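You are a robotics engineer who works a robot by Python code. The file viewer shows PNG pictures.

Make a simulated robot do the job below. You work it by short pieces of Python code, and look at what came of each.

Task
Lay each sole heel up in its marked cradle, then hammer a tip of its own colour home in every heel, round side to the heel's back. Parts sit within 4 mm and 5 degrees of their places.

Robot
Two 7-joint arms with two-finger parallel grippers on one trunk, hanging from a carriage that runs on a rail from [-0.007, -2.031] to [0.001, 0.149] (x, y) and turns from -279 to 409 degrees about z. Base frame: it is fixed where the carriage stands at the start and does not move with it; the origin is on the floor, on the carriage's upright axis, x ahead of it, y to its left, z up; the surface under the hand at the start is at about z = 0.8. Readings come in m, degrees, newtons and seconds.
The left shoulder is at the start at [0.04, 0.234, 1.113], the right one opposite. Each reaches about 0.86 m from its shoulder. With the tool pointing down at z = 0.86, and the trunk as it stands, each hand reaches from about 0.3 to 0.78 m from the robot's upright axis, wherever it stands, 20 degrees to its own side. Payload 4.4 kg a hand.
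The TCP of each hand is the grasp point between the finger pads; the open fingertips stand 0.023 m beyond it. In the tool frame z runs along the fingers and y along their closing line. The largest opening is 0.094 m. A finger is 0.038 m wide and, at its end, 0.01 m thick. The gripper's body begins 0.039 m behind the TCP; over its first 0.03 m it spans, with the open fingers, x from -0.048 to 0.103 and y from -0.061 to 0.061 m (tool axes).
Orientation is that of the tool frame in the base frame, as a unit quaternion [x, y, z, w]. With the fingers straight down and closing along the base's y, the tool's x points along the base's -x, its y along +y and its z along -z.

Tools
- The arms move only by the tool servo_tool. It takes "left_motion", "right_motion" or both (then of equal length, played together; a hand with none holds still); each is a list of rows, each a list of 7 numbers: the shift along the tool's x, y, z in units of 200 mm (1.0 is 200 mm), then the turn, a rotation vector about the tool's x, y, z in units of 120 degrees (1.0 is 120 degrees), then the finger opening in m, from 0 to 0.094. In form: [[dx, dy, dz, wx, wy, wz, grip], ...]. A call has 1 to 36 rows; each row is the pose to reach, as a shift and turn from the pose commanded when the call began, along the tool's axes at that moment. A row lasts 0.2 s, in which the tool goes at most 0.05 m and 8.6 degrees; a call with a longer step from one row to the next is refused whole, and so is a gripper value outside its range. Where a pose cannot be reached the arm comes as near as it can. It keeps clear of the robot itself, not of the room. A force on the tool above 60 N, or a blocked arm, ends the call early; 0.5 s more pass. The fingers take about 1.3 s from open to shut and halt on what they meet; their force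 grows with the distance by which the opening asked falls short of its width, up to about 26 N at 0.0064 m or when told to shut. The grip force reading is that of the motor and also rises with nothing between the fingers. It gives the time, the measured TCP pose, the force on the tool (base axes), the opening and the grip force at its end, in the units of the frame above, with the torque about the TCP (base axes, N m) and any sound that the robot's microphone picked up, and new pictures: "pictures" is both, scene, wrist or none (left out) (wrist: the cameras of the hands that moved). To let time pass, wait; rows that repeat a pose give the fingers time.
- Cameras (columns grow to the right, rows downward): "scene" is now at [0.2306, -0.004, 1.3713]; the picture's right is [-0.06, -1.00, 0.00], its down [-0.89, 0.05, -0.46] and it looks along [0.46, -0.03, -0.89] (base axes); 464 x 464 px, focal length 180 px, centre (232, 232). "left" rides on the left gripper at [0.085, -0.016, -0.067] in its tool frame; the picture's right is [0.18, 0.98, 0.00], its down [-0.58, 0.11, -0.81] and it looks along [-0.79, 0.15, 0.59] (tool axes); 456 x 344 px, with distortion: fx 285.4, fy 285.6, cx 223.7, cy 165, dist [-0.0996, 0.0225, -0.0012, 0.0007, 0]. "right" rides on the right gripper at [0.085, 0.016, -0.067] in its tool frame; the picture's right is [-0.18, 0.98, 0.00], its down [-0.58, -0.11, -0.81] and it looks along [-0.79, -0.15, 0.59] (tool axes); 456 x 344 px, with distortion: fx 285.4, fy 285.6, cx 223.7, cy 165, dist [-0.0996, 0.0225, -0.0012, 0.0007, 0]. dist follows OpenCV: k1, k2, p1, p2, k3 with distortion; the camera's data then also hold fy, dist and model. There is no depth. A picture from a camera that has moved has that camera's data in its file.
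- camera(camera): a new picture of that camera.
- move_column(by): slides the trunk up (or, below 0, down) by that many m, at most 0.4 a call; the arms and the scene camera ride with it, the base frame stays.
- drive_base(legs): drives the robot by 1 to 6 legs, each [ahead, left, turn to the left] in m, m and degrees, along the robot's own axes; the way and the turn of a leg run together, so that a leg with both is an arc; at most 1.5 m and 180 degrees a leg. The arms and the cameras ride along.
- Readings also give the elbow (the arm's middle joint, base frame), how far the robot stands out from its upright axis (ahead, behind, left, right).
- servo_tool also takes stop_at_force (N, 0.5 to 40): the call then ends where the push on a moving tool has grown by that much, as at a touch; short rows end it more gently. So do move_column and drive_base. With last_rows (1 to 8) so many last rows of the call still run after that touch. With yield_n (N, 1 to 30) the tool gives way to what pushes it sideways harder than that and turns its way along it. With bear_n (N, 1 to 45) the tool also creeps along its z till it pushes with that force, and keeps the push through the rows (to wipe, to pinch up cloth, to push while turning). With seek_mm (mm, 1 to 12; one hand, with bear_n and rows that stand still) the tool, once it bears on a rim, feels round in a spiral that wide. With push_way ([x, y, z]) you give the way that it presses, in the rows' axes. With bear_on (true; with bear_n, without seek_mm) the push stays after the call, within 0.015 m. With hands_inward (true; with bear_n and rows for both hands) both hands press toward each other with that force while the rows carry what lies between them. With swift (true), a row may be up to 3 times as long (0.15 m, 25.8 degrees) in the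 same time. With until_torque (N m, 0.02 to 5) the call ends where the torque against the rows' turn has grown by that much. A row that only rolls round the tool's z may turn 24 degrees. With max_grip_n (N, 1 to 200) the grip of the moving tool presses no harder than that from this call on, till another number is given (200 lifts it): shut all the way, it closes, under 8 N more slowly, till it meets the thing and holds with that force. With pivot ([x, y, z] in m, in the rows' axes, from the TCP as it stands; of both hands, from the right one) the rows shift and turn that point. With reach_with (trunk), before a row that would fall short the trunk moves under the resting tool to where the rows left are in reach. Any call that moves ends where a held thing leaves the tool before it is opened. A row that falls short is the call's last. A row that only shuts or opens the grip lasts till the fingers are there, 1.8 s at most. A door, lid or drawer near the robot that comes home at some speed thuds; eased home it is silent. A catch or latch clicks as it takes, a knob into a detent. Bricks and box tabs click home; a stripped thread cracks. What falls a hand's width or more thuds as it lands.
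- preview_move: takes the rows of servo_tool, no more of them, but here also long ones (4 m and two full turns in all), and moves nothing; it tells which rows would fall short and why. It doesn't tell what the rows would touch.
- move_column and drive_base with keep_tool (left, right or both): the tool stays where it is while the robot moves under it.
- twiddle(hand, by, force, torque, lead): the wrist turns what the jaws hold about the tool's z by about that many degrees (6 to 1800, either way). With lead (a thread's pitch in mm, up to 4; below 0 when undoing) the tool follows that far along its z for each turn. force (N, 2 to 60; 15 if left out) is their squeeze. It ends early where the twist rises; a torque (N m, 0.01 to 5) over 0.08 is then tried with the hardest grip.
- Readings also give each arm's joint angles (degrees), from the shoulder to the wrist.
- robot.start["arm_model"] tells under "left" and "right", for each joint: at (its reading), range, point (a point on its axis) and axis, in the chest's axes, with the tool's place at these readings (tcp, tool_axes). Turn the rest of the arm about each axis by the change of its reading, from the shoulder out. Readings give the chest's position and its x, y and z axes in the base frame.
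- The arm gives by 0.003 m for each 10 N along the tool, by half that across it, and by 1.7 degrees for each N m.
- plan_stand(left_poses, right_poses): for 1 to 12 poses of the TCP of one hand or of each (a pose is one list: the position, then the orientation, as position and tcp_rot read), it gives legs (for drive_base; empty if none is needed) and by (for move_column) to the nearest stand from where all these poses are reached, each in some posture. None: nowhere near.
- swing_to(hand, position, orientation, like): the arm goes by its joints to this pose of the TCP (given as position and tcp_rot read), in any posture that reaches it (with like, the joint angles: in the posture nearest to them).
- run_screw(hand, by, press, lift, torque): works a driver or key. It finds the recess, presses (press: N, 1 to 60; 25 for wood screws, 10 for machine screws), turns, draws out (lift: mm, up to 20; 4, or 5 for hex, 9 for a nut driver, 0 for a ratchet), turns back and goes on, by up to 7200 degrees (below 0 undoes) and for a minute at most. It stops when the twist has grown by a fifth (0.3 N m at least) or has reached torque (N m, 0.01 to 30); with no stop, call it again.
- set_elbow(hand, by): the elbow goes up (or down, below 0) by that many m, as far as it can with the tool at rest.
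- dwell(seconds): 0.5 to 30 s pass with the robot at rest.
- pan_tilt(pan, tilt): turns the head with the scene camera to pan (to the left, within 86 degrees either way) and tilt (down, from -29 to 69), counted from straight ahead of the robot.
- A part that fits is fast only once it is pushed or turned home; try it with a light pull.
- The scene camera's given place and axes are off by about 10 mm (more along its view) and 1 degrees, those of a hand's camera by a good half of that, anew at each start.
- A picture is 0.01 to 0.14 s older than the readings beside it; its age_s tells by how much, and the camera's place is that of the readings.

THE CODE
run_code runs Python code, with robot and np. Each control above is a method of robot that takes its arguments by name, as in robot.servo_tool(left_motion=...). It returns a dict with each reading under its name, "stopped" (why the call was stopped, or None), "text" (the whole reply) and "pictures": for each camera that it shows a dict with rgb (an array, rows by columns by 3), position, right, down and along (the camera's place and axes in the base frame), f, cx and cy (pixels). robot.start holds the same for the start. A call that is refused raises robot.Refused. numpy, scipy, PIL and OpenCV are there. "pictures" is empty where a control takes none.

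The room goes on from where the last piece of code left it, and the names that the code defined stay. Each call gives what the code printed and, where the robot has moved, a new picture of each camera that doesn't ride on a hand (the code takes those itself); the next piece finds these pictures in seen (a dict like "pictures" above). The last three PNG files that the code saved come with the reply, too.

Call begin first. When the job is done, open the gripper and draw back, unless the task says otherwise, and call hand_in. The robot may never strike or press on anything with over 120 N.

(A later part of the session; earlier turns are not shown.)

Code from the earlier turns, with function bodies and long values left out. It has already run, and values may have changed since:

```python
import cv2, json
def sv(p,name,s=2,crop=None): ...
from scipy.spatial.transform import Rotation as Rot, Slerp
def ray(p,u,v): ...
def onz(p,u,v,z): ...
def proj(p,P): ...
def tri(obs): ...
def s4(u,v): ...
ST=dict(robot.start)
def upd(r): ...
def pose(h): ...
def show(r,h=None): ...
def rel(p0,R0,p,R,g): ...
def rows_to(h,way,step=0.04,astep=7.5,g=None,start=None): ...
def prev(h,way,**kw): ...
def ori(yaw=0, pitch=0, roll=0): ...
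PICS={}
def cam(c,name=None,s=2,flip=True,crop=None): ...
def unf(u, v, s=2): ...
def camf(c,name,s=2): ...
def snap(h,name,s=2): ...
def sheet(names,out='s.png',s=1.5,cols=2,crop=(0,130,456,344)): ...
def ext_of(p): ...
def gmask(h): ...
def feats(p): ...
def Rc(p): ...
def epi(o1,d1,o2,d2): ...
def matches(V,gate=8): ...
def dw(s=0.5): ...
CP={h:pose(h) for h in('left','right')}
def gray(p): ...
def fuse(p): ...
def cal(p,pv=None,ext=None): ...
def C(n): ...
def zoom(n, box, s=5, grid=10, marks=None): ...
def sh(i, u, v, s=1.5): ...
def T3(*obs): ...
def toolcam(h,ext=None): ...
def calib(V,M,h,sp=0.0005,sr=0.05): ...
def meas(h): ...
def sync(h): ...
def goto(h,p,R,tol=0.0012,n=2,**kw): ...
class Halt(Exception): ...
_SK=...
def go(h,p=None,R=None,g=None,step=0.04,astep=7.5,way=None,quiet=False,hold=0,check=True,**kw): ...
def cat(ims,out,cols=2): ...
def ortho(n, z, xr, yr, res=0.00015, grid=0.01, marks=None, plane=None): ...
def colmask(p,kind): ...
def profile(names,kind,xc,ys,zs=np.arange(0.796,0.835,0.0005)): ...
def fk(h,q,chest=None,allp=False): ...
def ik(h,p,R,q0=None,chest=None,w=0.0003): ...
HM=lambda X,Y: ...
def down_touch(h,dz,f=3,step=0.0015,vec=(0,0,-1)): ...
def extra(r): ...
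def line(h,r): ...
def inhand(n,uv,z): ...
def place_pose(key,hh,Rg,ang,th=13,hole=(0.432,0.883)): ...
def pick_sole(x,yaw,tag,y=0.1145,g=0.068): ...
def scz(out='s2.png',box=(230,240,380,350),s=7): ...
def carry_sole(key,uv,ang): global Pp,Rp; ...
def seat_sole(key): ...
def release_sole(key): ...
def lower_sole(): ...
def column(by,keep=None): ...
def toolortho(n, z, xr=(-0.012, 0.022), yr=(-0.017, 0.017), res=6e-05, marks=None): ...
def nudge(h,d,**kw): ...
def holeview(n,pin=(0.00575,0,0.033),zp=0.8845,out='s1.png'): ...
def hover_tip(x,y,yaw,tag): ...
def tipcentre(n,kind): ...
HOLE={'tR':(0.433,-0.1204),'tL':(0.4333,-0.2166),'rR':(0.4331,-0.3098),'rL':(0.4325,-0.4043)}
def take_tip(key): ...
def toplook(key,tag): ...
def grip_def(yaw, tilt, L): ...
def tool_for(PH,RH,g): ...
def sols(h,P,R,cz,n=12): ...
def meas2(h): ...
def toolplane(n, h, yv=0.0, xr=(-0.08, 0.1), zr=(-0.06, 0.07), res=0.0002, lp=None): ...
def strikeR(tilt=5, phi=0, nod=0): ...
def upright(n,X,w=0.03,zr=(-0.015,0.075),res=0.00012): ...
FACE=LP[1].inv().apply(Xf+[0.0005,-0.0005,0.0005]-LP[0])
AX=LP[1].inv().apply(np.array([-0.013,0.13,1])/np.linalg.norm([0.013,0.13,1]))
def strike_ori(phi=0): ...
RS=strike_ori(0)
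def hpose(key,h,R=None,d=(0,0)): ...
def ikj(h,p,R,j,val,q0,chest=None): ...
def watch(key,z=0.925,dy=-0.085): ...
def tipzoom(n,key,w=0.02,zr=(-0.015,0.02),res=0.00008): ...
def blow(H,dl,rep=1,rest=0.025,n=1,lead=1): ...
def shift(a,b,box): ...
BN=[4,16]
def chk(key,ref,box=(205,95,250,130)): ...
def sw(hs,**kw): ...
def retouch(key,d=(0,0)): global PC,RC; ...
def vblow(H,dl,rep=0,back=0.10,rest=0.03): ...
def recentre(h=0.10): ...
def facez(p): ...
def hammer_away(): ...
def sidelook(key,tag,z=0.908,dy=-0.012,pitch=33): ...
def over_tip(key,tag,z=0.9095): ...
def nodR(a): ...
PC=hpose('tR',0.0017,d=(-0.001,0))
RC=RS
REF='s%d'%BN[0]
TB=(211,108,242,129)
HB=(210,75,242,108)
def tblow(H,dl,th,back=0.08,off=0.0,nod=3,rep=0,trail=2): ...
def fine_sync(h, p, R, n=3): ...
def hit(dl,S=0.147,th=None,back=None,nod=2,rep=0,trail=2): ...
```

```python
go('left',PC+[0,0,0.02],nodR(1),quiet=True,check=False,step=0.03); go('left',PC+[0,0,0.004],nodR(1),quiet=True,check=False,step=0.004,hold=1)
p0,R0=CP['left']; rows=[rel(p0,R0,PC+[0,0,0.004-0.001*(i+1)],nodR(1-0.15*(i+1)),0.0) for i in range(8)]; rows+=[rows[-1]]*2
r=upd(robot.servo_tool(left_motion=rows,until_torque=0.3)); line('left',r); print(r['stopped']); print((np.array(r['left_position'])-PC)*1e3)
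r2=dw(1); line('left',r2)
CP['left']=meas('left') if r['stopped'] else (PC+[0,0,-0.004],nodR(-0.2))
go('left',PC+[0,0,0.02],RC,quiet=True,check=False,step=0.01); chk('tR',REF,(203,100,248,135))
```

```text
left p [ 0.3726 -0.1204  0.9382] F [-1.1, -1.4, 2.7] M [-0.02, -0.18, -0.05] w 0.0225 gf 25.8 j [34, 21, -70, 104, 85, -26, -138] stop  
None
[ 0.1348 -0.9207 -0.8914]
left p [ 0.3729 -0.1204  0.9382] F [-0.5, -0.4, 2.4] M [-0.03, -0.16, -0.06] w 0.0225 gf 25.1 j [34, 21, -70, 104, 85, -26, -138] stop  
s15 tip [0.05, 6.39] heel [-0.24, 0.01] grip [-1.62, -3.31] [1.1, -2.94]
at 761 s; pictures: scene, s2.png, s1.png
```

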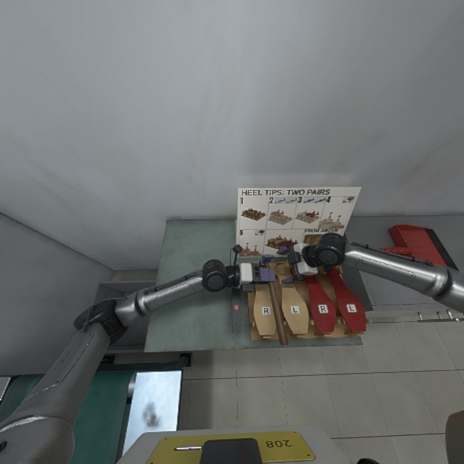

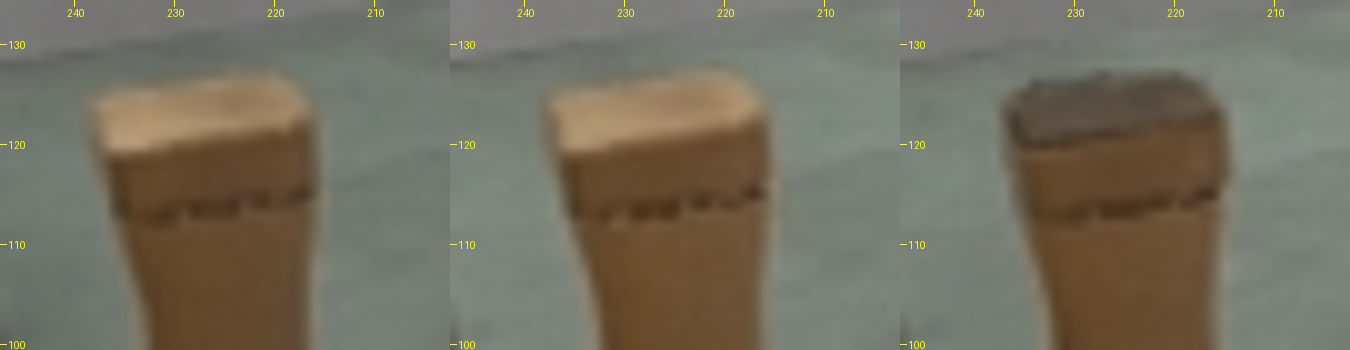

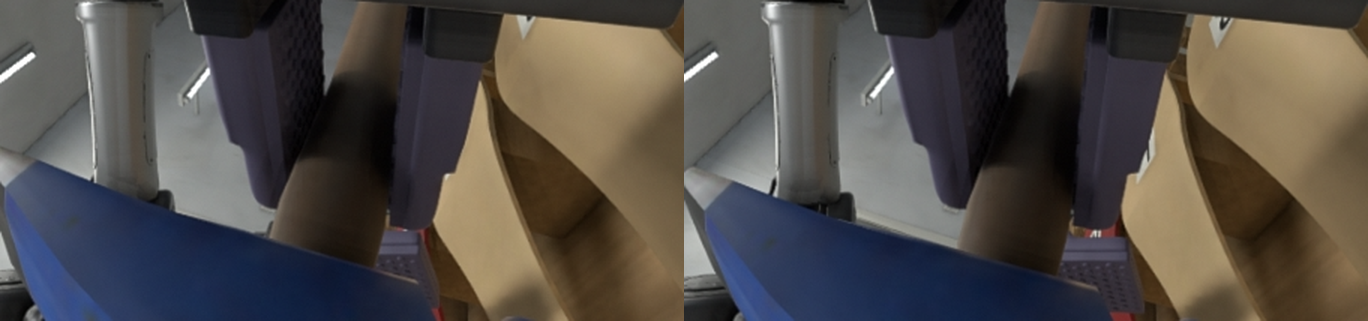

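```python
r=hit(0.032); chk('tR',REF,(203,100,248,135))
```

```text
dl 0.032 S 0.147 th None end [ -2.   -1.3 114.9] dt 1.5 F [-0.2, 0.1, -4.3] M [0.04, 0.17, 0.04] w 0.0226 []
s16 tip [-0.6, 0.23] heel [-0.43, 0.03] grip [0.82, -2.03] [0.05, 0.45]
at 764 s; pictures: scene, s2.png, s1.png
```

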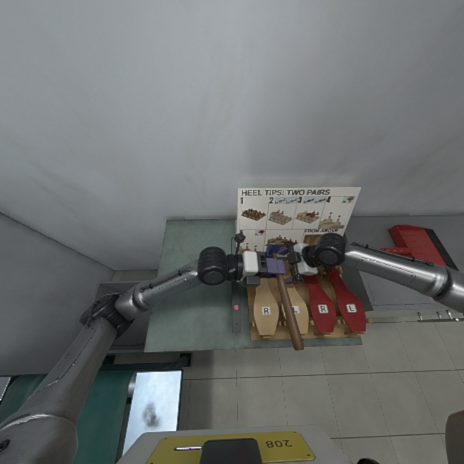

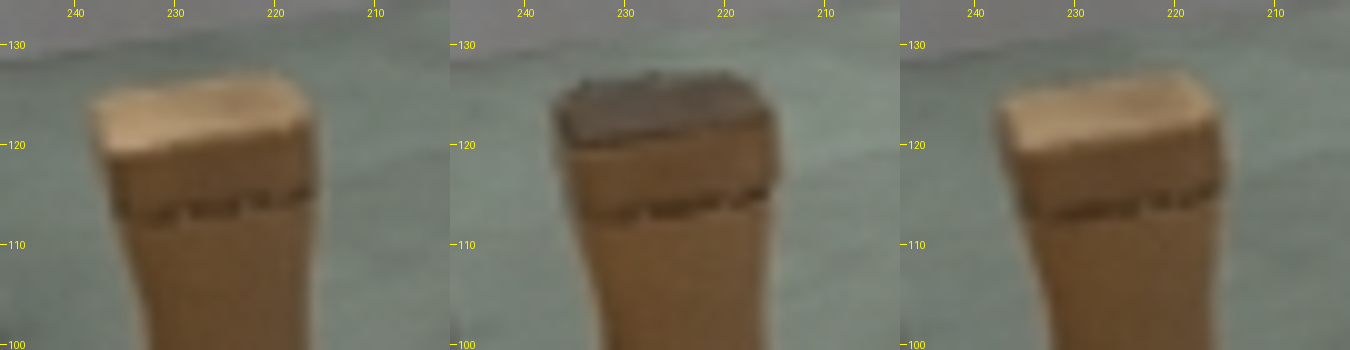

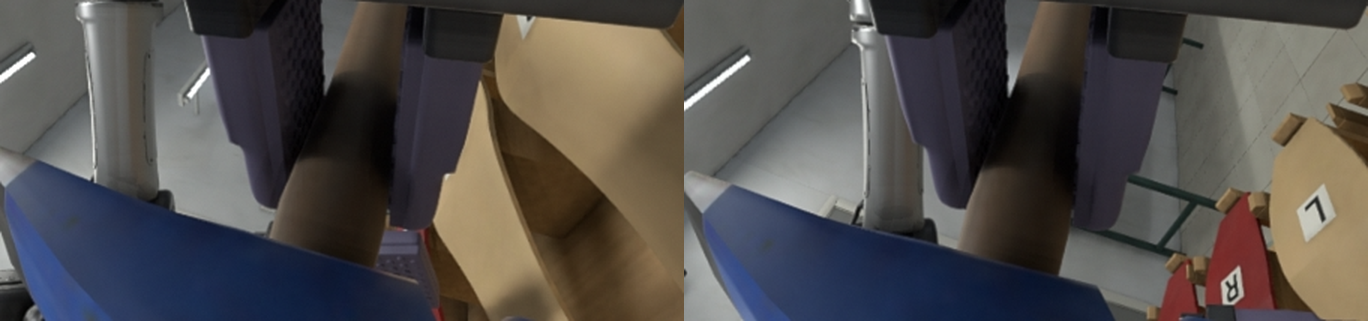

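```python
r=hit(0.020,rep=1,back=0.06); chk('tR',REF,(203,100,248,135))
```

```text
dl 0.02 S 0.147 th None end [ 0.1  0.5 60.3] dt 1.7 F [0.0, 0.0, -4.8] M [-0.01, 0.19, 0.0] w 0.0226 []
s17 tip [-0.95, 1.5] heel [-0.69, 0.15] grip [-1.52, 4.66] [-0.75, 4.16]
at 767 s; pictures: scene, s2.png, s1.png
```

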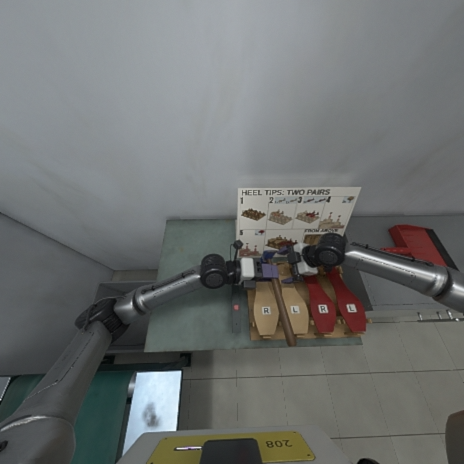

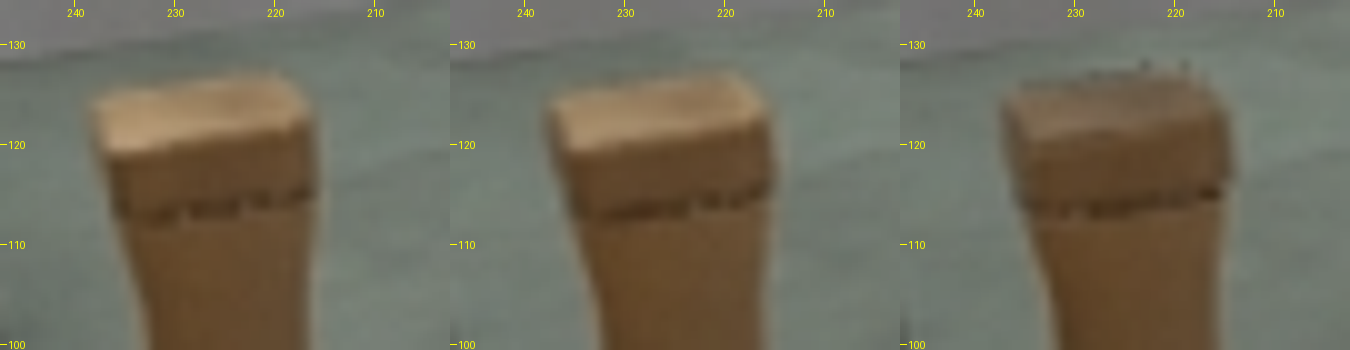

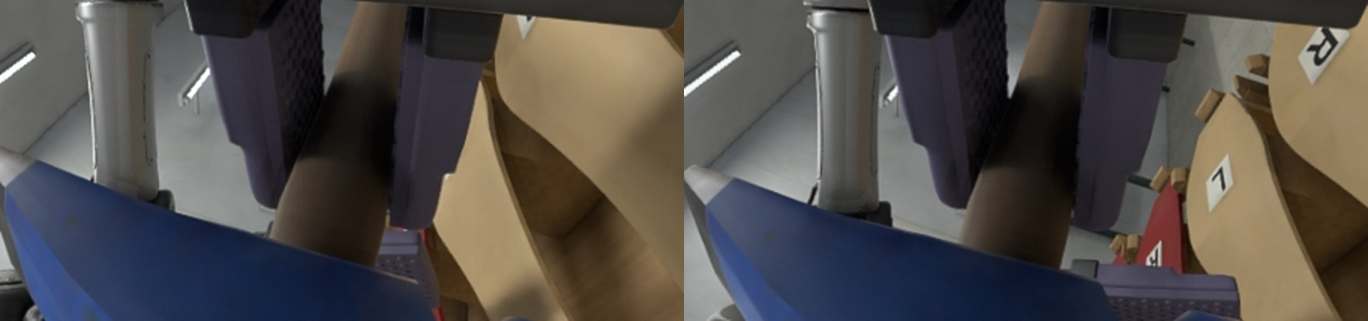

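```python
def hammer_away():
    p=CP['left'][0]; go('left',way=[([p[0],p[1],0.99],RS),([0.36,0.09,0.99],RS)],quiet=True,step=0.03,hold=1)
def pulltest(key,tag,lift=3.0):
    x,y=HOLE[key]; P=np.array([x+0.0045,y,0.9088]); R=ori(0,0)
    go('right',[0.42,y,0.97],ori(20,0),g=0.03,quiet=True); go('right',P+[0,0,0.03],R,quiet=True,step=0.02)
    fine_sync('right',P+[0,0,0.012],R)
    go('right',P,R,step=0.003,stop_at_force=4,quiet=True,hold=1); dw(); snap('right',tag+'a'); print(fuse(PICS[tag+'a'])['tp2'])
    toolortho(tag+'a',0.0185).save('s2.png')
def pull(tag,lift=3.0):
    go('right',None,None,g=0.0,max_grip_n=8,quiet=True); r=dw(1.0); line('right',r); snap('right',tag+'b')
    nudge('right',(0,0,lift),step=0.001,stop_at_force=4); r=dw(1.5); line('right',r); snap('right',tag+'c')
    r=down_touch('right',lift*1e-3+0.002,f=2,step=0.0006); go('right',None,None,g=0.03,quiet=True); dw(); snap('right',tag+'d')
    cat([zoom(tag+n,(195,40,275,130),4) for n in'abcd'],'s1.png',4)
    nudge('right',(0,0,45),step=0.015)
hammer_away(); go('right',[0.42,-0.20,0.97],None,quiet=True)
pulltest('tR','y6')
```

```text
sync [-1.9 -1.2  0.1] [-0.26  0.04 -0.24]
[ 0.438  -0.1209  0.9089]
at 780 s; pictures: scene, s2.png
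```

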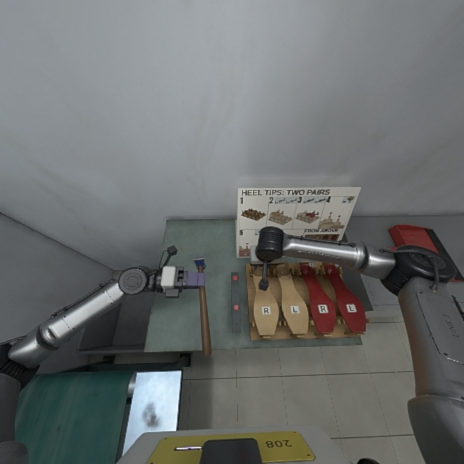

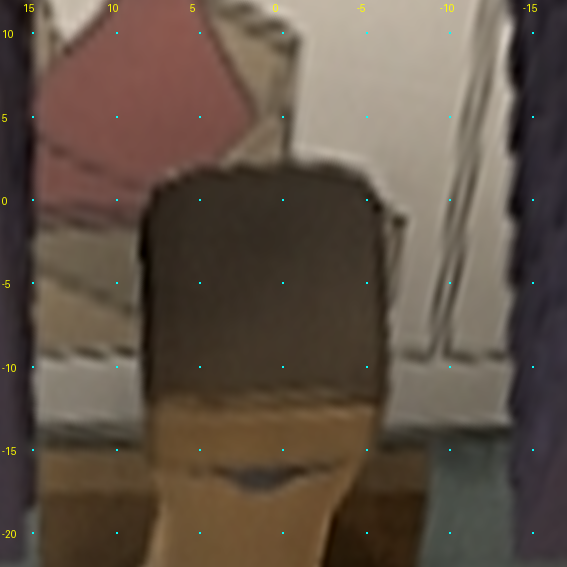

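```python
nudge('right',(0,0.9,0)); pull('y6')
```

```text
right p [ 0.4391 -0.1189  0.9079] F [0.2, 0.7, 0.0] M [0.01, -0.04, 0.04] w 0.0145 gf 6.3 j [65, 35, -90, 110, 66, -83, 76] stop  
right p [ 0.4382 -0.1201  0.9114] F [0.1, -0.6, -0.2] M [0.03, 0.0, 0.01] w 0.0145 gf 6.3 j [65, 35, -90, 110, 66, -83, 76] stop  
right p [ 0.4372 -0.1199  0.9075] F [-0.1, 0.3, 0.0] M [0.03, 0.02, -0.01] w 0.0145 gf 6.4 j [65, 35, -90, 110, 66, -83, 76] stop stopped in row 7 (right hand): the force on the tool changed by as much as was asked; the
at 790 s; pictures: scene, s1.png
```

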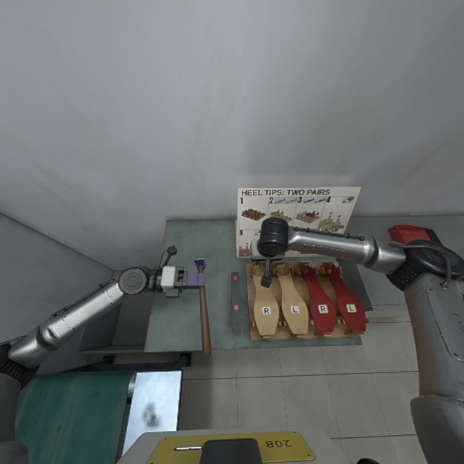

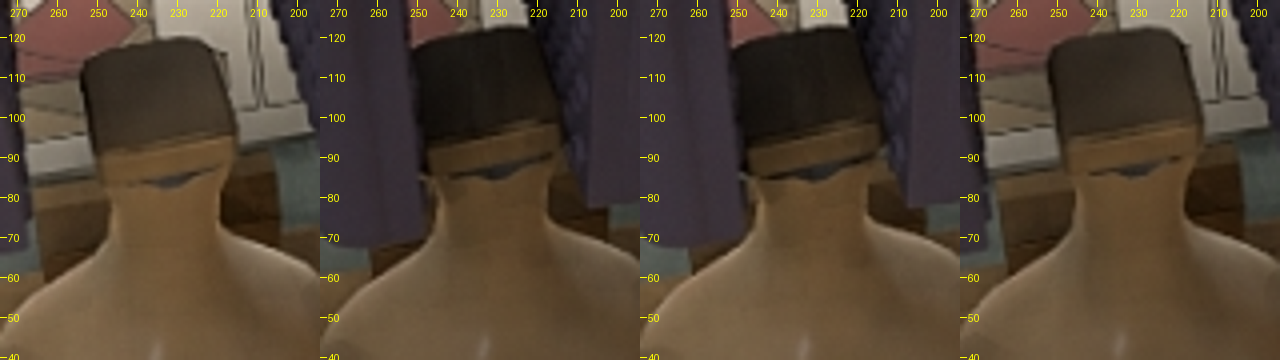

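```python
x,y=HOLE['tR']; P=np.array([x+0.0045,y+0.0006,0.9105])
go('right',P+[0,0,0.012],ori(0,0),step=0.015,quiet=True,hold=1); go('right',P,ori(0,0),step=0.003,stop_at_force=4,quiet=True,hold=1); dw(); snap('right','y7a'); print(fuse(PICS['y7a'])['tp2'])
pull('y7',lift=4)
sheet(['y7b','y7c'],'s2.png')
```

```text
[ 0.4382 -0.119   0.9115]
right p [ 0.4382 -0.1186  0.911 ] F [-0.9, 0.3, 0.2] M [-0.01, -0.01, 0.0] w 0.0146 gf 6.3 j [64, 35, -89, 110, 66, -84, 76] stop  
right p [ 0.4389 -0.119   0.9152] F [0.8, -0.9, -0.1] M [-0.02, 0.01, 0.0] w 0.0146 gf 7.0 j [65, 35, -89, 110, 66, -85, 76] stop  
right p [ 0.438  -0.1194  0.9142] F [0.1, -0.5, -0.3] M [-0.02, 0.02, -0.04] w 0.0146 gf 6.6 j [64, 35, -89, 110, 66, -84, 76] stop stopped in row 5 (right hand): the force on the tool changed by as much as was asked; the
at 802 s; pictures: scene, s1.png, s2.png
```

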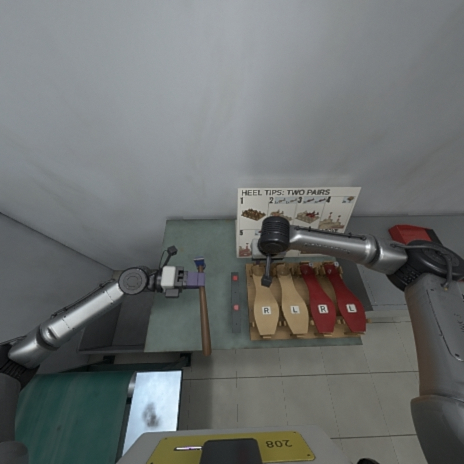

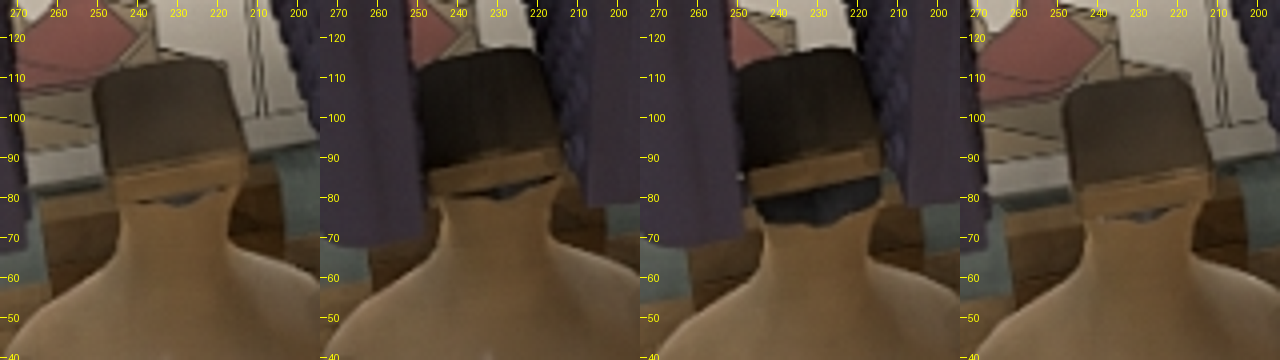

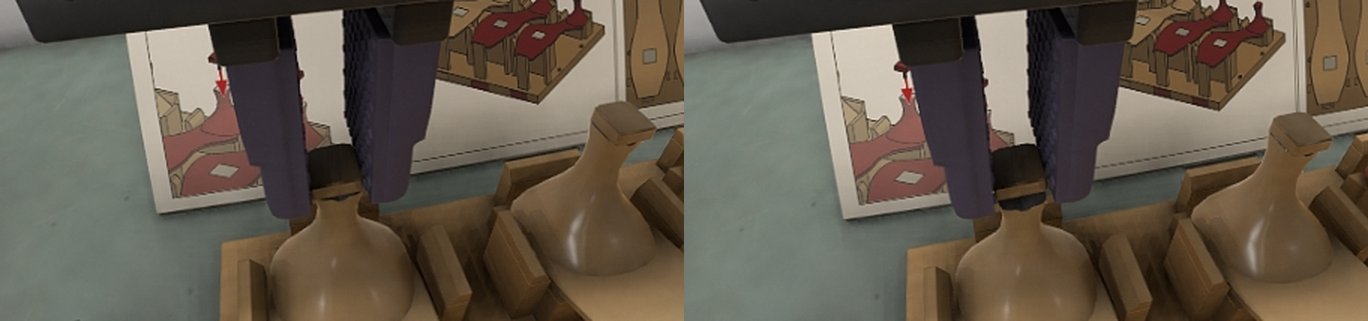

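```python
go('right',[0.41,-0.21,0.975],ori(90,30),g=0.094,quiet=True)
watch('tR')
go('left',hpose('tR',0.08),RS,step=0.03,quiet=True)
fine_sync('left',PC+[0,0,0.04],RC)
def hit(dl,S=0.147,th=None,back=None,nod=3,rep=0,trail=2,off=0.0,dn=2.0):
    H=S-dl; back=H if back is None else back
    go('left',PC+[0,0,H+off],nodR(nod),quiet=True,check=False,step=0.03,hold=2)
    p0,R0=CP['left']; f=lambda h,a:rel(p0,R0,PC+[0,0,h+off],nodR(a),0.0)
    rows=[f(-dl,0)]+[f(-dl,-0.5)]*rep+[f(back,-dn*(i+1)) for i in range(1+trail)]
    t0=ST['time']; r=upd(robot.servo_tool(left_motion=rows,swift=True,**({'until_torque':th} if th else {})))
    CP['left']=pose('left') if r['stopped'] else (PC+[0,0,back+off],nodR(-dn*(1+trail)))
    print('dl',dl,'S',S,'th',th,'end',((np.array(r['left_position'])-PC)*1e3).round(1),'dt',round(r['time']-t0,1),'F',r['left_ft_force'],'M',r['left_moment'],'w',r['left_grip_width'],[l for l in r['text'].split('\n') if not l.startswith(_SK)])
    return r
for th in(0.1,0.05,0.02):
    r=hit(0.0,S=0.11,th=th,off=0.04)
    if r['stopped']: break
```

```text
sync [-1.4  3.2  0.6] [0.07 0.03 0.01]
dl 0.0 S 0.11 th 0.1 end [  1.4   0.6 149. ] dt 1.4 F [-0.1, 0.4, -5.4] M [0.02, 0.16, -0.01] w 0.0226 []
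dl 0.0 S 0.11 th 0.05 end [  0.5  -2.2 152.5] dt 1.2 F [0.3, -0.3, -5.2] M [0.01, 0.18, 0.0] w 0.0226 []
dl 0.0 S 0.11 th 0.02 end [  3.8  -1.2 149.8] dt 1.3 F [0.0, 0.5, -4.2] M [0.12, 0.19, 0.0] w 0.0226 []
at 820 s; pictures: scene
```

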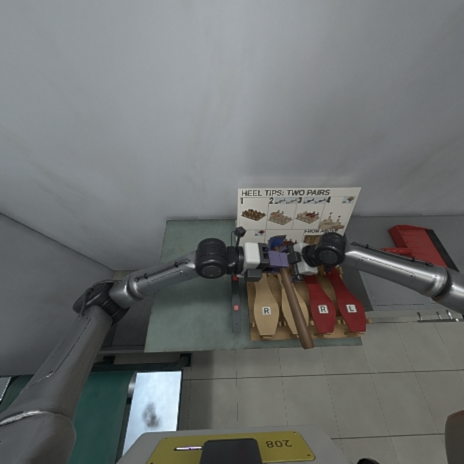

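```python
def stroke(hs,H,pre=True):
    if pre: go('left',PC+[0,0,H],RC,quiet=True,check=False,step=0.03,hold=2)
    p0,R0=CP['left']; rows=[rel(p0,R0,PC+[0,0,h],RC,0.0) for h in hs]
    t0=ST['time']; r=upd(robot.servo_tool(left_motion=rows,swift=True))
    CP['left']=pose('left') if r['stopped'] else (PC+[0,0,hs[-1]],RC)
    print(H,hs,'end',((np.array(r['left_position'])-PC)*1e3).round(1),'dt',round(r['time']-t0,1),'F',r['left_ft_force'],'M',r['left_moment'],'w',r['left_grip_width'],[l for l in r['text'].split('\n') if not l.startswith(_SK)])
    return r
for k in range(2):
    r=stroke([0.03,0.03],0.15)
    r=stroke([0.03,0.03,0.03],0.15)
    r=stroke([0.03,0.15,0.15],0.15)
    r=stroke([0.03,0.15,0.15,0.15],0.15)
print(r['text'])
```

```text
0.15 [0.03, 0.03] end [10.2  0.7 29.8] dt 0.9 F [0.1, -0.4, -4.7] M [0.03, 0.19, -0.01] w 0.0226 []
0.15 [0.03, 0.03, 0.03] end [-0.5  1.  33. ] dt 1.1 F [-0.2, 0.2, -4.1] M [0.04, 0.18, -0.01] w 0.0226 []
0.15 [0.03, 0.15, 0.15] end [  9.7  -4.9 151.7] dt 1.0 F [1.2, 0.3, -4.5] M [0.08, 0.17, -0.04] w 0.0226 []
0.15 [0.03, 0.15, 0.15, 0.15] end [  4.6   0.6 145.8] dt 1.1 F [-0.2, -0.3, -5.3] M [0.07, 0.12, -0.05] w 0.0226 []
0.15 [0.03, 0.03] end [ 4.8 -6.2 30.3] dt 1.0 F [-0.7, 1.1, -4.9] M [0.03, 0.16, 0.0] w 0.0226 []
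0.15 [0.03, 0.03, 0.03] end [ 1.9 -4.5 26.6] dt 1.0 F [-0.8, -0.7, -3.0] M [0.08, 0.18, 0.03] w 0.0226 []
0.15 [0.03, 0.15, 0.15] end [  5.1   3.5 145. ] dt 1.1 F [1.0, -0.6, -5.2] M [0.01, 0.21, -0.01] w 0.0225 []
0.15 [0.03, 0.15, 0.15, 0.15] end [  1.    1.  149.1] dt 1.1 F [0.8, 0.1, -4.7] M [0.07, 0.18, -0.01] w 0.0225 []
time: 837.6
left_position: [0.3735, -0.1185, 1.0882]
left_tcp_rot: [0.78, 0.005, -0.004, 0.626]
left_ft_force: [0.8, 0.1, -4.7]
left_mean force: [-0.36, 0.37, -3.13]
left_moment: [0.07, 0.18, -0.01]
left_grip_width: 0.0225
left_grip_force: 26.0
left_joint angles: [46.1, 21.0, -66.2, 119.6, 67.3, -35.2, -100.9]
left_elbow: [0.3067, 0.3461, 1.0184]
right_position: [0.4202, -0.2055, 0.9257]
right_tcp_rot: [0.686, -0.682, -0.18, -0.182]
right_ft_force: [-0.3, -1.3, 0.8]
right_mean force: [0.01, -0.1, 0.25]
right_moment: [-0.01, -0.02, -0.01]
right_grip_width: 0.0937
right_grip_force: 0.1
right_joint angles: [62.5, 59.1, -89.1, 115.6, 85.9, -51.4, -39.7]
right_elbow: [0.2343, -0.5411, 1.1588]
left joints allow a turn about the tool's z of: [250.0, -240.0]
trunk travel left (down, up): [-0.395, 0.375]
robot x, y, heading: [-0.0039, 0.0063, 0.0]
stands out: [0.489, 0.094, 0.413, 0.61]
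chest position: [0.0004, -0.0006, 1.2583]
chest axes: [[1.0, 0.0, 0.0005], [0.0, 1.0, 0.0], [-0.0005, 0.0, 1.0]]
head pan, tilt: [-3.3, 62.5]
at 838 s; pictures: scene
```

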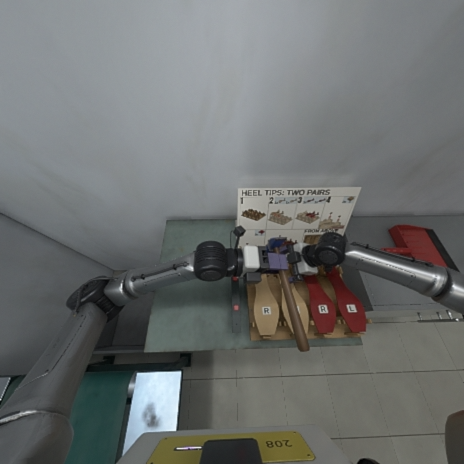

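```python
def stroke(hs,H,pre=True,quiet=False):
    if pre: go('left',PC+[0,0,H],RC,quiet=True,check=False,step=0.02,hold=1)
    p0,R0=CP['left']; rows=[rel(p0,R0,PC+[0,0,h],RC,0.0) for h in hs]
    t0=ST['time']; r=upd(robot.servo_tool(left_motion=rows,swift=True))
    CP['left']=pose('left') if r['stopped'] else (PC+[0,0,hs[-1]],RC)
    if not quiet or extra(r): print(H,hs,'end',((np.array(r['left_position'])-PC)*1e3).round(1),'dt',round(r['time']-t0,1),'mean',r.get('left_mean force'),'w',r['left_grip_width'],[l for l in r['text'].split('\n') if not l.startswith(_SK)])
    return r
W0=np.mean([dw(2)['left_mean force'][2] for i in range(2)]); print('weight',W0)
for name,hs in[('A',[0.03]*2),('B',[0.03]*3),('B2',[0.03]*4),('R2',[0.09,0.03,0.03]),('R3',[0.09,0.03,0.03,0.03]),('C',[0.03,0.15,0.15]),('D',[0.03,0.15,0.15,0.15])]:
    v=[stroke(hs,0.15,quiet=True).get('left_mean force') for k in range(3)]
    print(name,hs,[None if a is None else round(a[2]-W0,2) for a in v])
chk('tR',REF,(203,100,248,135))
```

```text
weight -4.775
A [0.03, 0.03] [None, None, None]
B [0.03, 0.03, 0.03] [np.float64(-1.07), np.float64(-0.92), np.float64(-1.1)]
B2 [0.03, 0.03, 0.03, 0.03] [np.float64(-0.9), np.float64(-1.3), np.float64(-1.05)]
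R2 [0.09, 0.03, 0.03] [None, None, None]
R3 [0.09, 0.03, 0.03, 0.03] [np.float64(-1.52), np.float64(-1.17), np.float64(-0.47)]
C [0.03, 0.15, 0.15] [None, None, None]
D [0.03, 0.15, 0.15, 0.15] [np.float64(1.44), np.float64(1.22), np.float64(1.41)]
s18 tip [-2.38, -2.51] heel [-1.9, -1.96] grip [-8.8, -1.8] [0.32, 0.41]
at 895 s; pictures: scene, s2.png, s1.png
```

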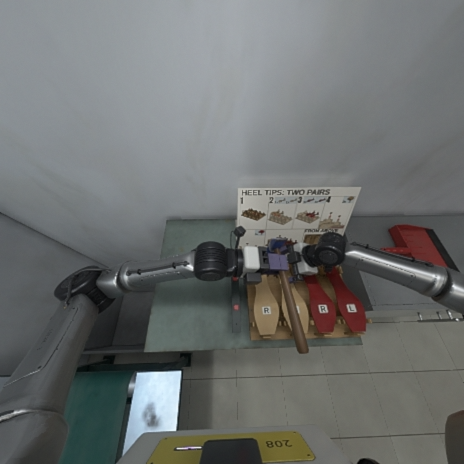

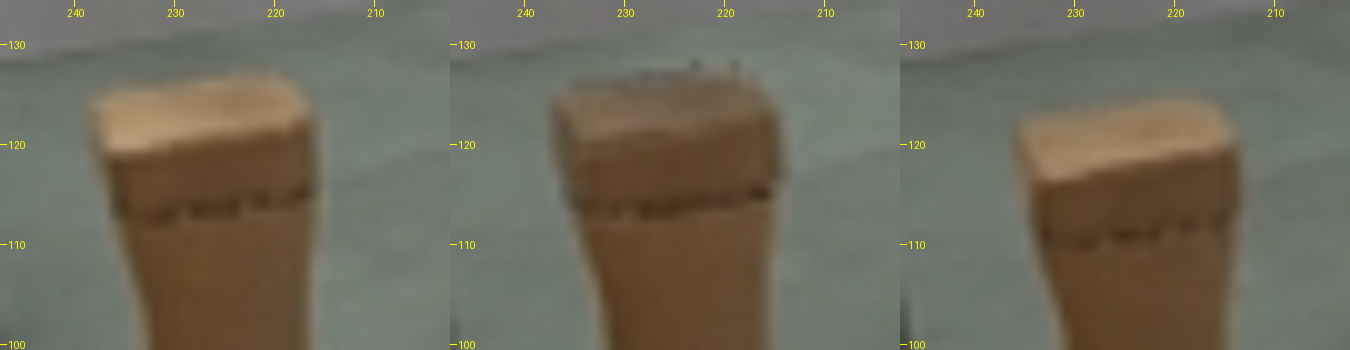

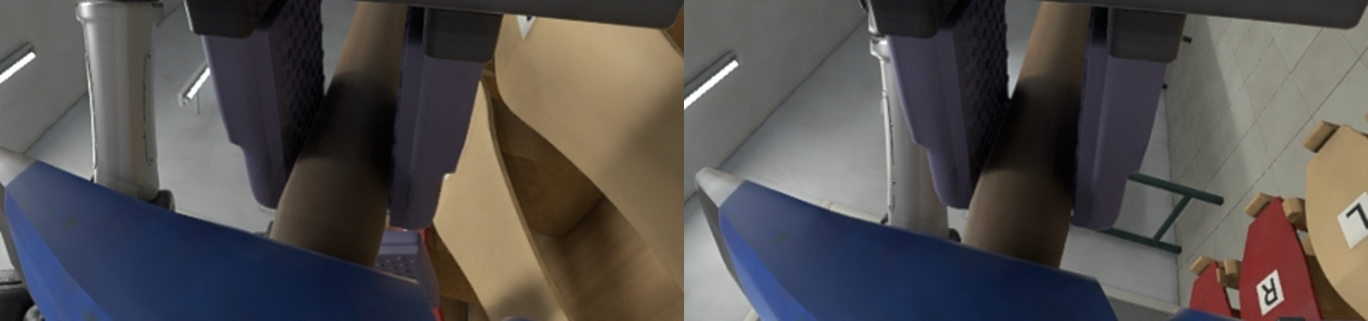

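```python
def headfit(n,X):
    # blue silhouette of the bell and body on an upright plane: lateral centre vs height
    p=dict(C(n)); d=X-p['position']; d[2]=0; d/=np.linalg.norm(d); left=np.cross([0,0,1],d); A=np.array([[0,0,1],left,-d])
    p['position']=A@(p['position']-X)
    for k in('right','down','along'): p[k]=A@p[k]
    res=0.0001; im=np.array(ortho(p,0,(-0.015,0.06),(-0.03,0.03),res,None)).astype(float)
    m=(im[...,2]>im[...,0]*1.25+3)&(im[...,2]>im[...,1]*1.12)
    m=cv2.morphologyEx(m.astype(np.uint8),cv2.MORPH_CLOSE,np.ones((9,9),np.uint8))>0
    rows=np.where(m.sum(1)>100)[0]; hb=0.06-rows.max()*res; out=[]
    for h in np.r_[np.arange(0.006,0.012,0.001),np.arange(0.02,0.024,0.001),np.arange(0.052,0.058,0.001)]:
        i=int((0.06-hb-h)/res)
        if i<0: continue
        c=np.where(m[i])[0]; out.append((h,0.03-(c[0]+c[-1])/2*res,(c[-1]-c[0])*res))
    return left,hb,np.array(out)
def look_hammer(tag):
    go('left',[0.35,0.08,1.0],RS,quiet=True,step=0.02,hold=1); lp=meas('left')
    go('right',[0.41,-0.12,0.985],ori(90,38),quiet=True)
    go('right',[0.41,-0.02,0.985],ori(90,38),quiet=True); dw(); snap('right',tag+'a')
    go('right',way=[([0.38,-0.05,0.98],ori(80,38)),([0.335,-0.01,0.975],ori(52,40))],quiet=True); dw(); snap('right',tag+'b')
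    go('right',way=[([0.38,-0.05,0.98],ori(80,38)),([0.40,-0.10,0.985],ori(90,38))],quiet=True)
    X=lp[0]+lp[1].apply(FACE); cat([upright(tag+k,X,w=0.025) for k in'ba'],'s1.png'); return lp,X
go('left',PC+[0,0,0.08],RC,quiet=True)
hammer_away(); LP2,X2=look_hammer('hf1'); print(X2,(LP2[1]*RS.inv()).as_rotvec(degrees=True))
```

```text
hf1b view dir [0.6654 0.7465 0.    ] height 0.02407270649631832 dist 0.22709994576316095
hf1a view dir [0.0289 0.9996 0.    ] height 0.04121411248063578 dist 0.20895755093338123
[0.4083 0.0783 0.9504] [ 0.0121 -0.0085  0.0223]
at 906 s; pictures: scene, s1.png
```

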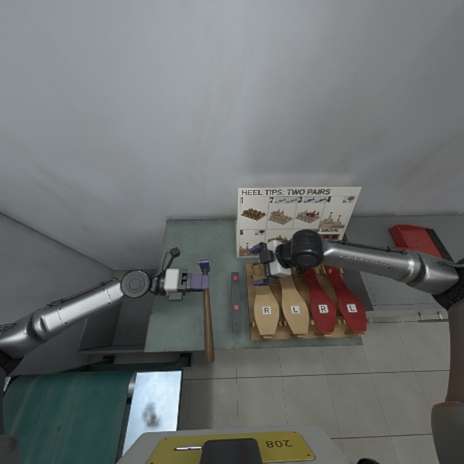

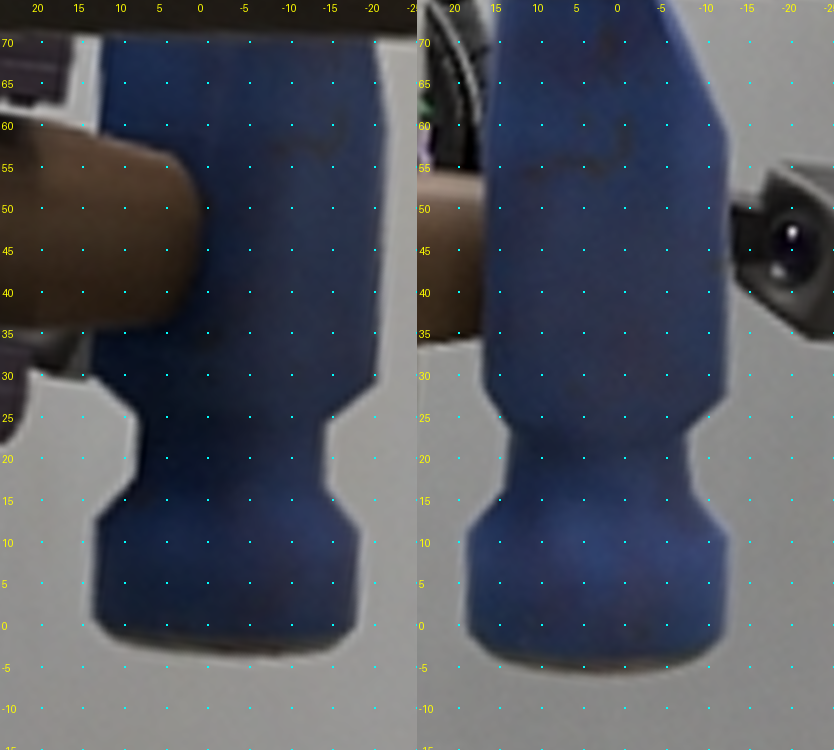

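```python
def upd_face(lp,d,a):
    global FACE,AX,RS
    FACE=FACE+lp[1].inv().apply(np.array(d)*1e-3); a=np.array([*a,1.0]); AX=lp[1].inv().apply(a/np.linalg.norm(a)); RS=strike_ori(0); print(FACE,AX,RS.apply([0,0,1]))
upd_face(LP2,(-3.3,-7.0,-1.8),(0.026,-0.028))
def retouch(key,d=(-0.001,0)):
    global PC,RC
    fine_sync('left',hpose(key,0.012,d=d),RS,n=2)
    go('left',hpose(key,0.007,d=d),RS,quiet=True,check=False,step=0.003); keep=CP['left']
    r=down_touch('left',0.012,f=2.5,step=0.001); pm,Rm=meas('left'); f=pm+Rm.apply(FACE)
    print('contact face',f,'off mm',((f[:2]-HOLE[key])*1e3).round(1),'rot',(Rm*RS.inv()).as_rotvec(degrees=True).round(1))
    CP['left']=(np.array([keep[0][0],keep[0][1],pm[2]]),RS); PC=CP['left'][0].copy(); RC=RS; return f
watch('tR')
go('left',hpose('tR',0.06),RS,step=0.03,quiet=True)
retouch('tR'); snap('right','ct'); go('left',PC+[0,0,0.105],RC,quiet=True,step=0.015,check=False)
dw(); BN[0]+=1; BN[1]+=1; snap('right','s%d'%BN[0]); snap('left','n%d'%BN[1]); REF='s%d'%BN[0]; LREF='n%d'%BN[1]
def setbox(key):
    global TB,HB,ZB
    u,v=proj(C(REF),np.array([*HOLE[key],0.886]))[0].round().astype(int).tolist(); u+=2
    TB=(u-15,v-6,u+15,v+13); HB=(u-16,v-42,u+16,v-9); ZB=(u-22,v-17,u+23,v+18)
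setbox('tR')
def chk():
    a='s%d'%BN[0]; la='n%d'%BN[1]; BN[0]+=1;BN[1]+=1; b='s%d'%BN[0]; lb='n%d'%BN[1]
    dw(); snap('right',b); snap('left',lb)
    print(b,'tip',shift(REF,b,TB),'heel',shift(REF,b,HB),'grip',shift(la,lb,(385,45,440,90)),shift(la,lb,(200,15,280,50)))
    cat([zoom(n,ZB,10) for n in(REF,a,b)],'s2.png',3); sheet([LREF,lb],'s1.png')
r=stroke([-0.041,0.105,0.105,0.105],0.105); chk(); tipzoom('ct','tR').save('s3.png')
```

```text
[ 0.0568 -0.0467  0.0184] [ 0.015   0.982  -0.1884] [ 0.003  -0.9821 -0.1884]
sync [ 0.2  0.8 -0.7] [ 0.2   0.16 -0.06]
left p [ 0.3749 -0.1131  0.9382] F [0.2, 0.3, -2.8] M [0.06, 0.08, 0.02] w 0.0225 gf 26.1 j [41, 24, -81, 104, 97, -16, -145] stop stopped in row 9 (left hand): the force on the tool changed by as much as was asked; the c 
contact face [ 0.4335 -0.1213  0.8899] off mm [ 0.5 -0.9] rot [-0.2 -0.1  0.3]
0.105 [-0.041, 0.105, 0.105, 0.105] end [  2.2  -2.2 110.7] dt 2.0 mean [-0.31, 0.09, -3.86] w 0.0226 []
s20 tip [-0.01, -0.03] heel [-0.04, -0.0] grip [3.08, 7.46] [-1.28, 5.36]
ct view dir [0.1215 0.9926 0.    ] height 0.06001452962743614 dist 0.19403840220715077
at 923 s; pictures: scene, s2.png, s1.png, s3.png
```

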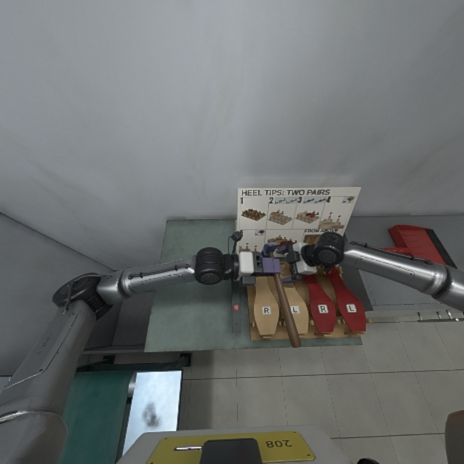

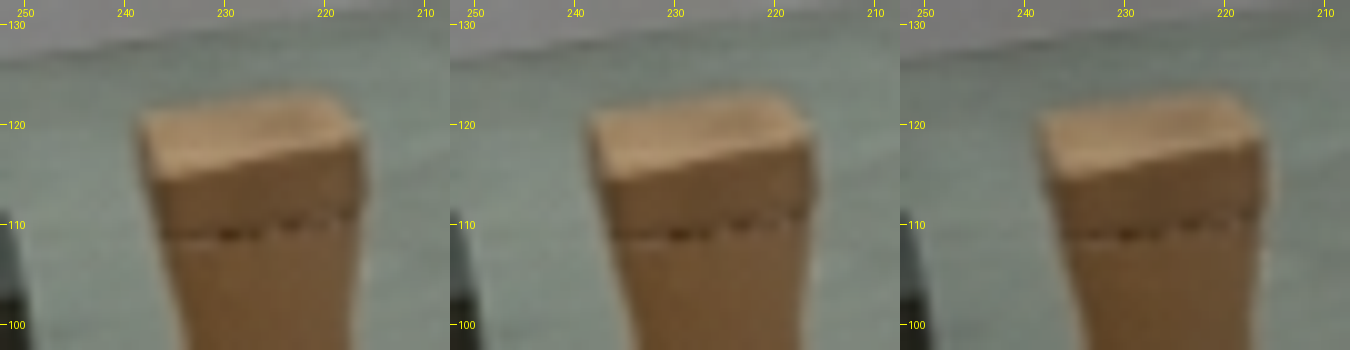

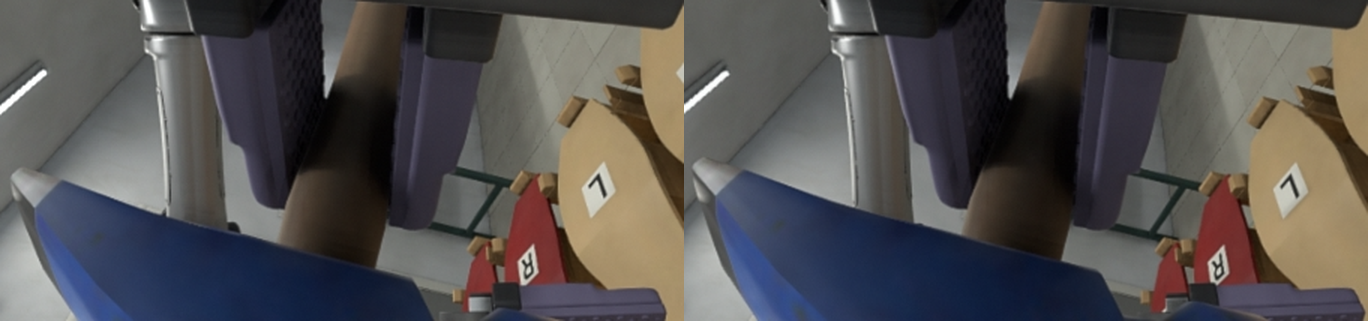

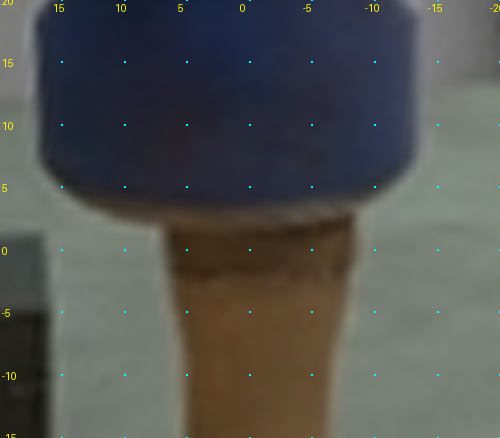

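```python
def centre_on_tip(tag,z=0.0205):
    im=np.array(toolortho(tag,z,res=0.0001).convert('RGB')).astype(float); g=im.mean(2)
    prof=g[130:200].mean(0); dprof=np.convolve(prof,[1,1,1,0,-1,-1,-1],'same')
    l=60+np.argmin(dprof[60:140]); rr=200+np.argmax(dprof[200:280]); return 17-(l+rr)/20,(rr-l)/10
def pulltest(key,tag,z=0.9107,lift=4):
    x,y=HOLE[key]; P=np.array([x+0.0045,y,z]); R=ori(0,0)
    go('right',[0.42,y,0.97],ori(20,0),g=0.03,quiet=True); go('right',P+[0,0,0.03],R,quiet=True,step=0.015)
    fine_sync('right',P+[0,0,0.012],R)
    go('right',P,R,step=0.003,stop_at_force=4,quiet=True,hold=1); dw(); snap('right',tag+'a'); c,w=centre_on_tip(tag+'a'); print(fuse(PICS[tag+'a'])['tp2'],c,w)
    if abs(c)>0.4 and abs(w-14.7)<1.5: nudge('right',(0,c,0)); dw(); snap('right',tag+'a'); print(centre_on_tip(tag+'a'))
    keep=CP['right']
    go('right',None,None,g=0.0,max_grip_n=8,quiet=True); r=dw(1.0); line('right',r); snap('right',tag+'b')
    nudge('right',(0,0,lift),step=0.001,stop_at_force=4); r=dw(1.0); line('right',r); snap('right',tag+'c')
    go('right',keep[0],keep[1],step=0.001,quiet=True,stop_at_force=5); go('right',None,None,g=0.03,quiet=True); dw(); snap('right',tag+'d')
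    cat([zoom(tag+n,(195,40,275,130),4) for n in'abcd'],'s1.png',4)
    nudge('right',(0,0,45),step=0.015)
hammer_away(); go('right',[0.42,-0.20,0.97],None,quiet=True)
pulltest('tR','y8')
```

```text
sync [1.8 2.8 1.1] [ 0.07 -0.25  0.05]
[ 0.4366 -0.1203  0.9109] 0.8500000000000014 14.7
(np.float64(-0.10000000000000142), np.float64(14.8))
right p [ 0.4367 -0.1192  0.9126] F [0.9, -1.0, 0.4] M [0.02, 0.01, -0.06] w 0.0145 gf 7.4 j [67, 35, -92, 110, 67, -82, 77] stop  
right p [ 0.4374 -0.1214  0.9126] F [-1.0, 0.2, 0.3] M [0.01, -0.02, -0.01] w 0.0145 gf 7.7 j [67, 36, -92, 110, 67, -82, 77] stop
at 946 s; pictures: scene, s1.png
```

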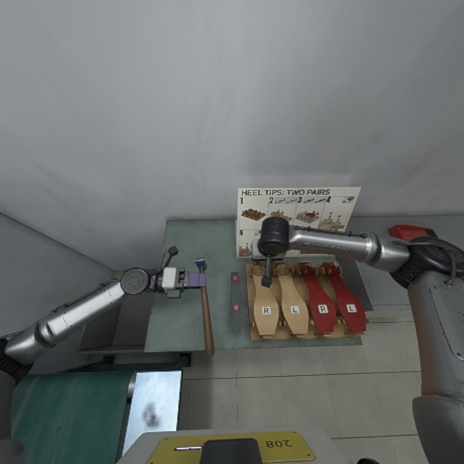

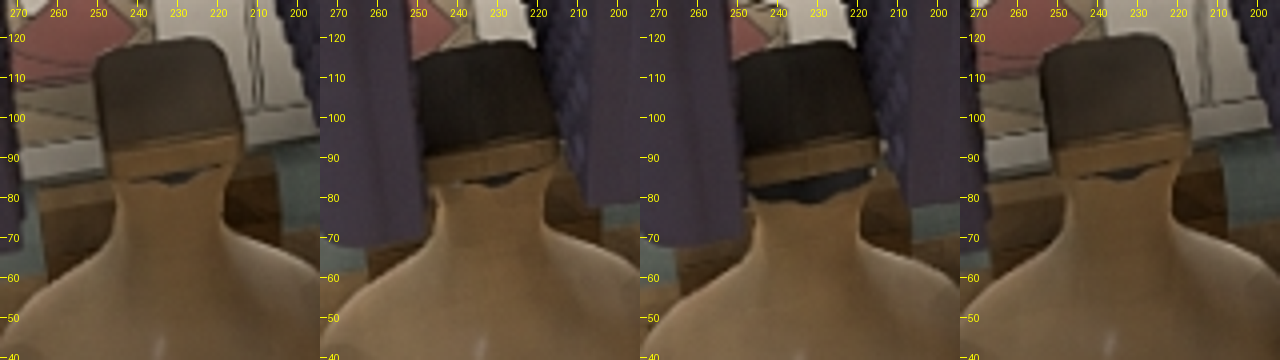

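```python
go('right',[0.41,-0.21,0.975],ori(90,30),g=0.094,quiet=True)
snap('left','g0')
p0=np.array([0.375,0.06,0.90]); go('left',p0+[0,0,0.146],RS,quiet=True,step=0.02,hold=1); print(ST['left_joint angles'])
def chain(p0,S,n):
    a,b=CP['left']; rows=[rel(a,b,p0+[0,0,h],RS,0.0) for h in [0.146-S,0.146]*n]
    t0=ST['time']; r=upd(robot.servo_tool(left_motion=rows,swift=True)); print(S,n,'rows time',0.4*n,'dt',round(r['time']-t0,1),r['stopped'],extra(r),r['left_position'])
go('left',p0+[0,0,0.186],RS,quiet=True,step=0.02,hold=1); p0=p0+[0,0,0.04]
chain(p0,0.146,6); snap('left','g1'); print(shift('g0','g1',(385,45,440,90)),shift('g0','g1',(200,15,280,50)))
```

```text
[36.0, 49.3, -59.0, 124.7, 111.9, -31.2, -148.2]
0.146 6 rows time 2.4000000000000004 dt 4.4 None [] [0.3653, 0.0622, 1.094]
[-1.96, -6.16] [0.23, -0.87]
at 956 s; pictures: scene
```

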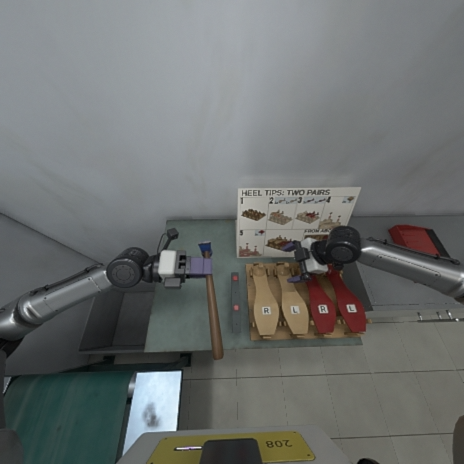

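```python
from PIL import Image
r=robot.camera(camera='scene'); im=Image.fromarray(r['pictures']['scene']['rgb']).resize((1160,1160),Image.LANCZOS); im.save('s1.png')
print(list(PICS.keys())[:-60])
sheet(['y8a','y8c','hf1a','hf1b'],'s2.png')
```

```text
['a', 'b', 'r1', 'r2', 'l1', 'a1', 'a2', 'a3', 'a4', 'a5', 'a6', 'a7', 'a8', 'b1', 'b2', 'b3', 'b4', 'b5', 'b6', 'b7', 'b8', 'tmp', 't0', 't1', 't2', 't3', 't4', 't5', 't6', 't7', 't8', 't9', 't10', 't11', 't12', 't13', 'f0', 'f1', 'f2', 'f3', 'f4', 'c1', 'c2', 'c3', 'c4', 'd1', 'd2', 'd3', 'd4', 'd5', 'd6', 'd7', 'd8', 'e1', 'e2', 'e3', 'e4', 'g1', 'g2', 'g3', 'g4', 'g5', 'h1', 'L1', 'L2', 'h2', 'h3', 'L3', 'h4', 'g6', 'g7', 'tLa', 'tLb', 'tLc', 'tmp2', 'tLd', 'tLe', 'rRa', 'rRb', 'rRc', 'rRd', 'rRe', 'w1', 'w2', 'g8', 'rL0', 'rLa', 'rLb', 'rLc', 'rLd', 'rLe', 'k1', 'k2', 'tip0', 'tip1', 'tip2', 'tip3', 'tq3', 'tq2', 'tq1', 'tq0', 'L4', 'p1', 'p2', 'p3', 'p4', 'L5', 'q0', 'q1', 'L6', 'q2', 'q3', 'L7', 'q4', 'q5', 'q6', 'q7', 'L8', 'q8', 'L9', 'p5', 'p6', 'tLh', 'tLi', 'u1', 'u2', 'u3', 'u4', 'L10', 'v2', 'v1', 'm1', 'm2', 'm3', 'm4', 'n1', 'n2', 'n3', 'n4', 'n5', 'n6', 'o1', 'n7', 'o2', 'n8', 'o3', 'n9', 'n10', 'o4', 'o5', 'o6', 'n11', 'n12', 'o7', 'o8', 'o9', 'o10', 's1', 'n13', 's2', 'n14', 's3']
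at 956 s; pictures: s1.png, s2.png
```

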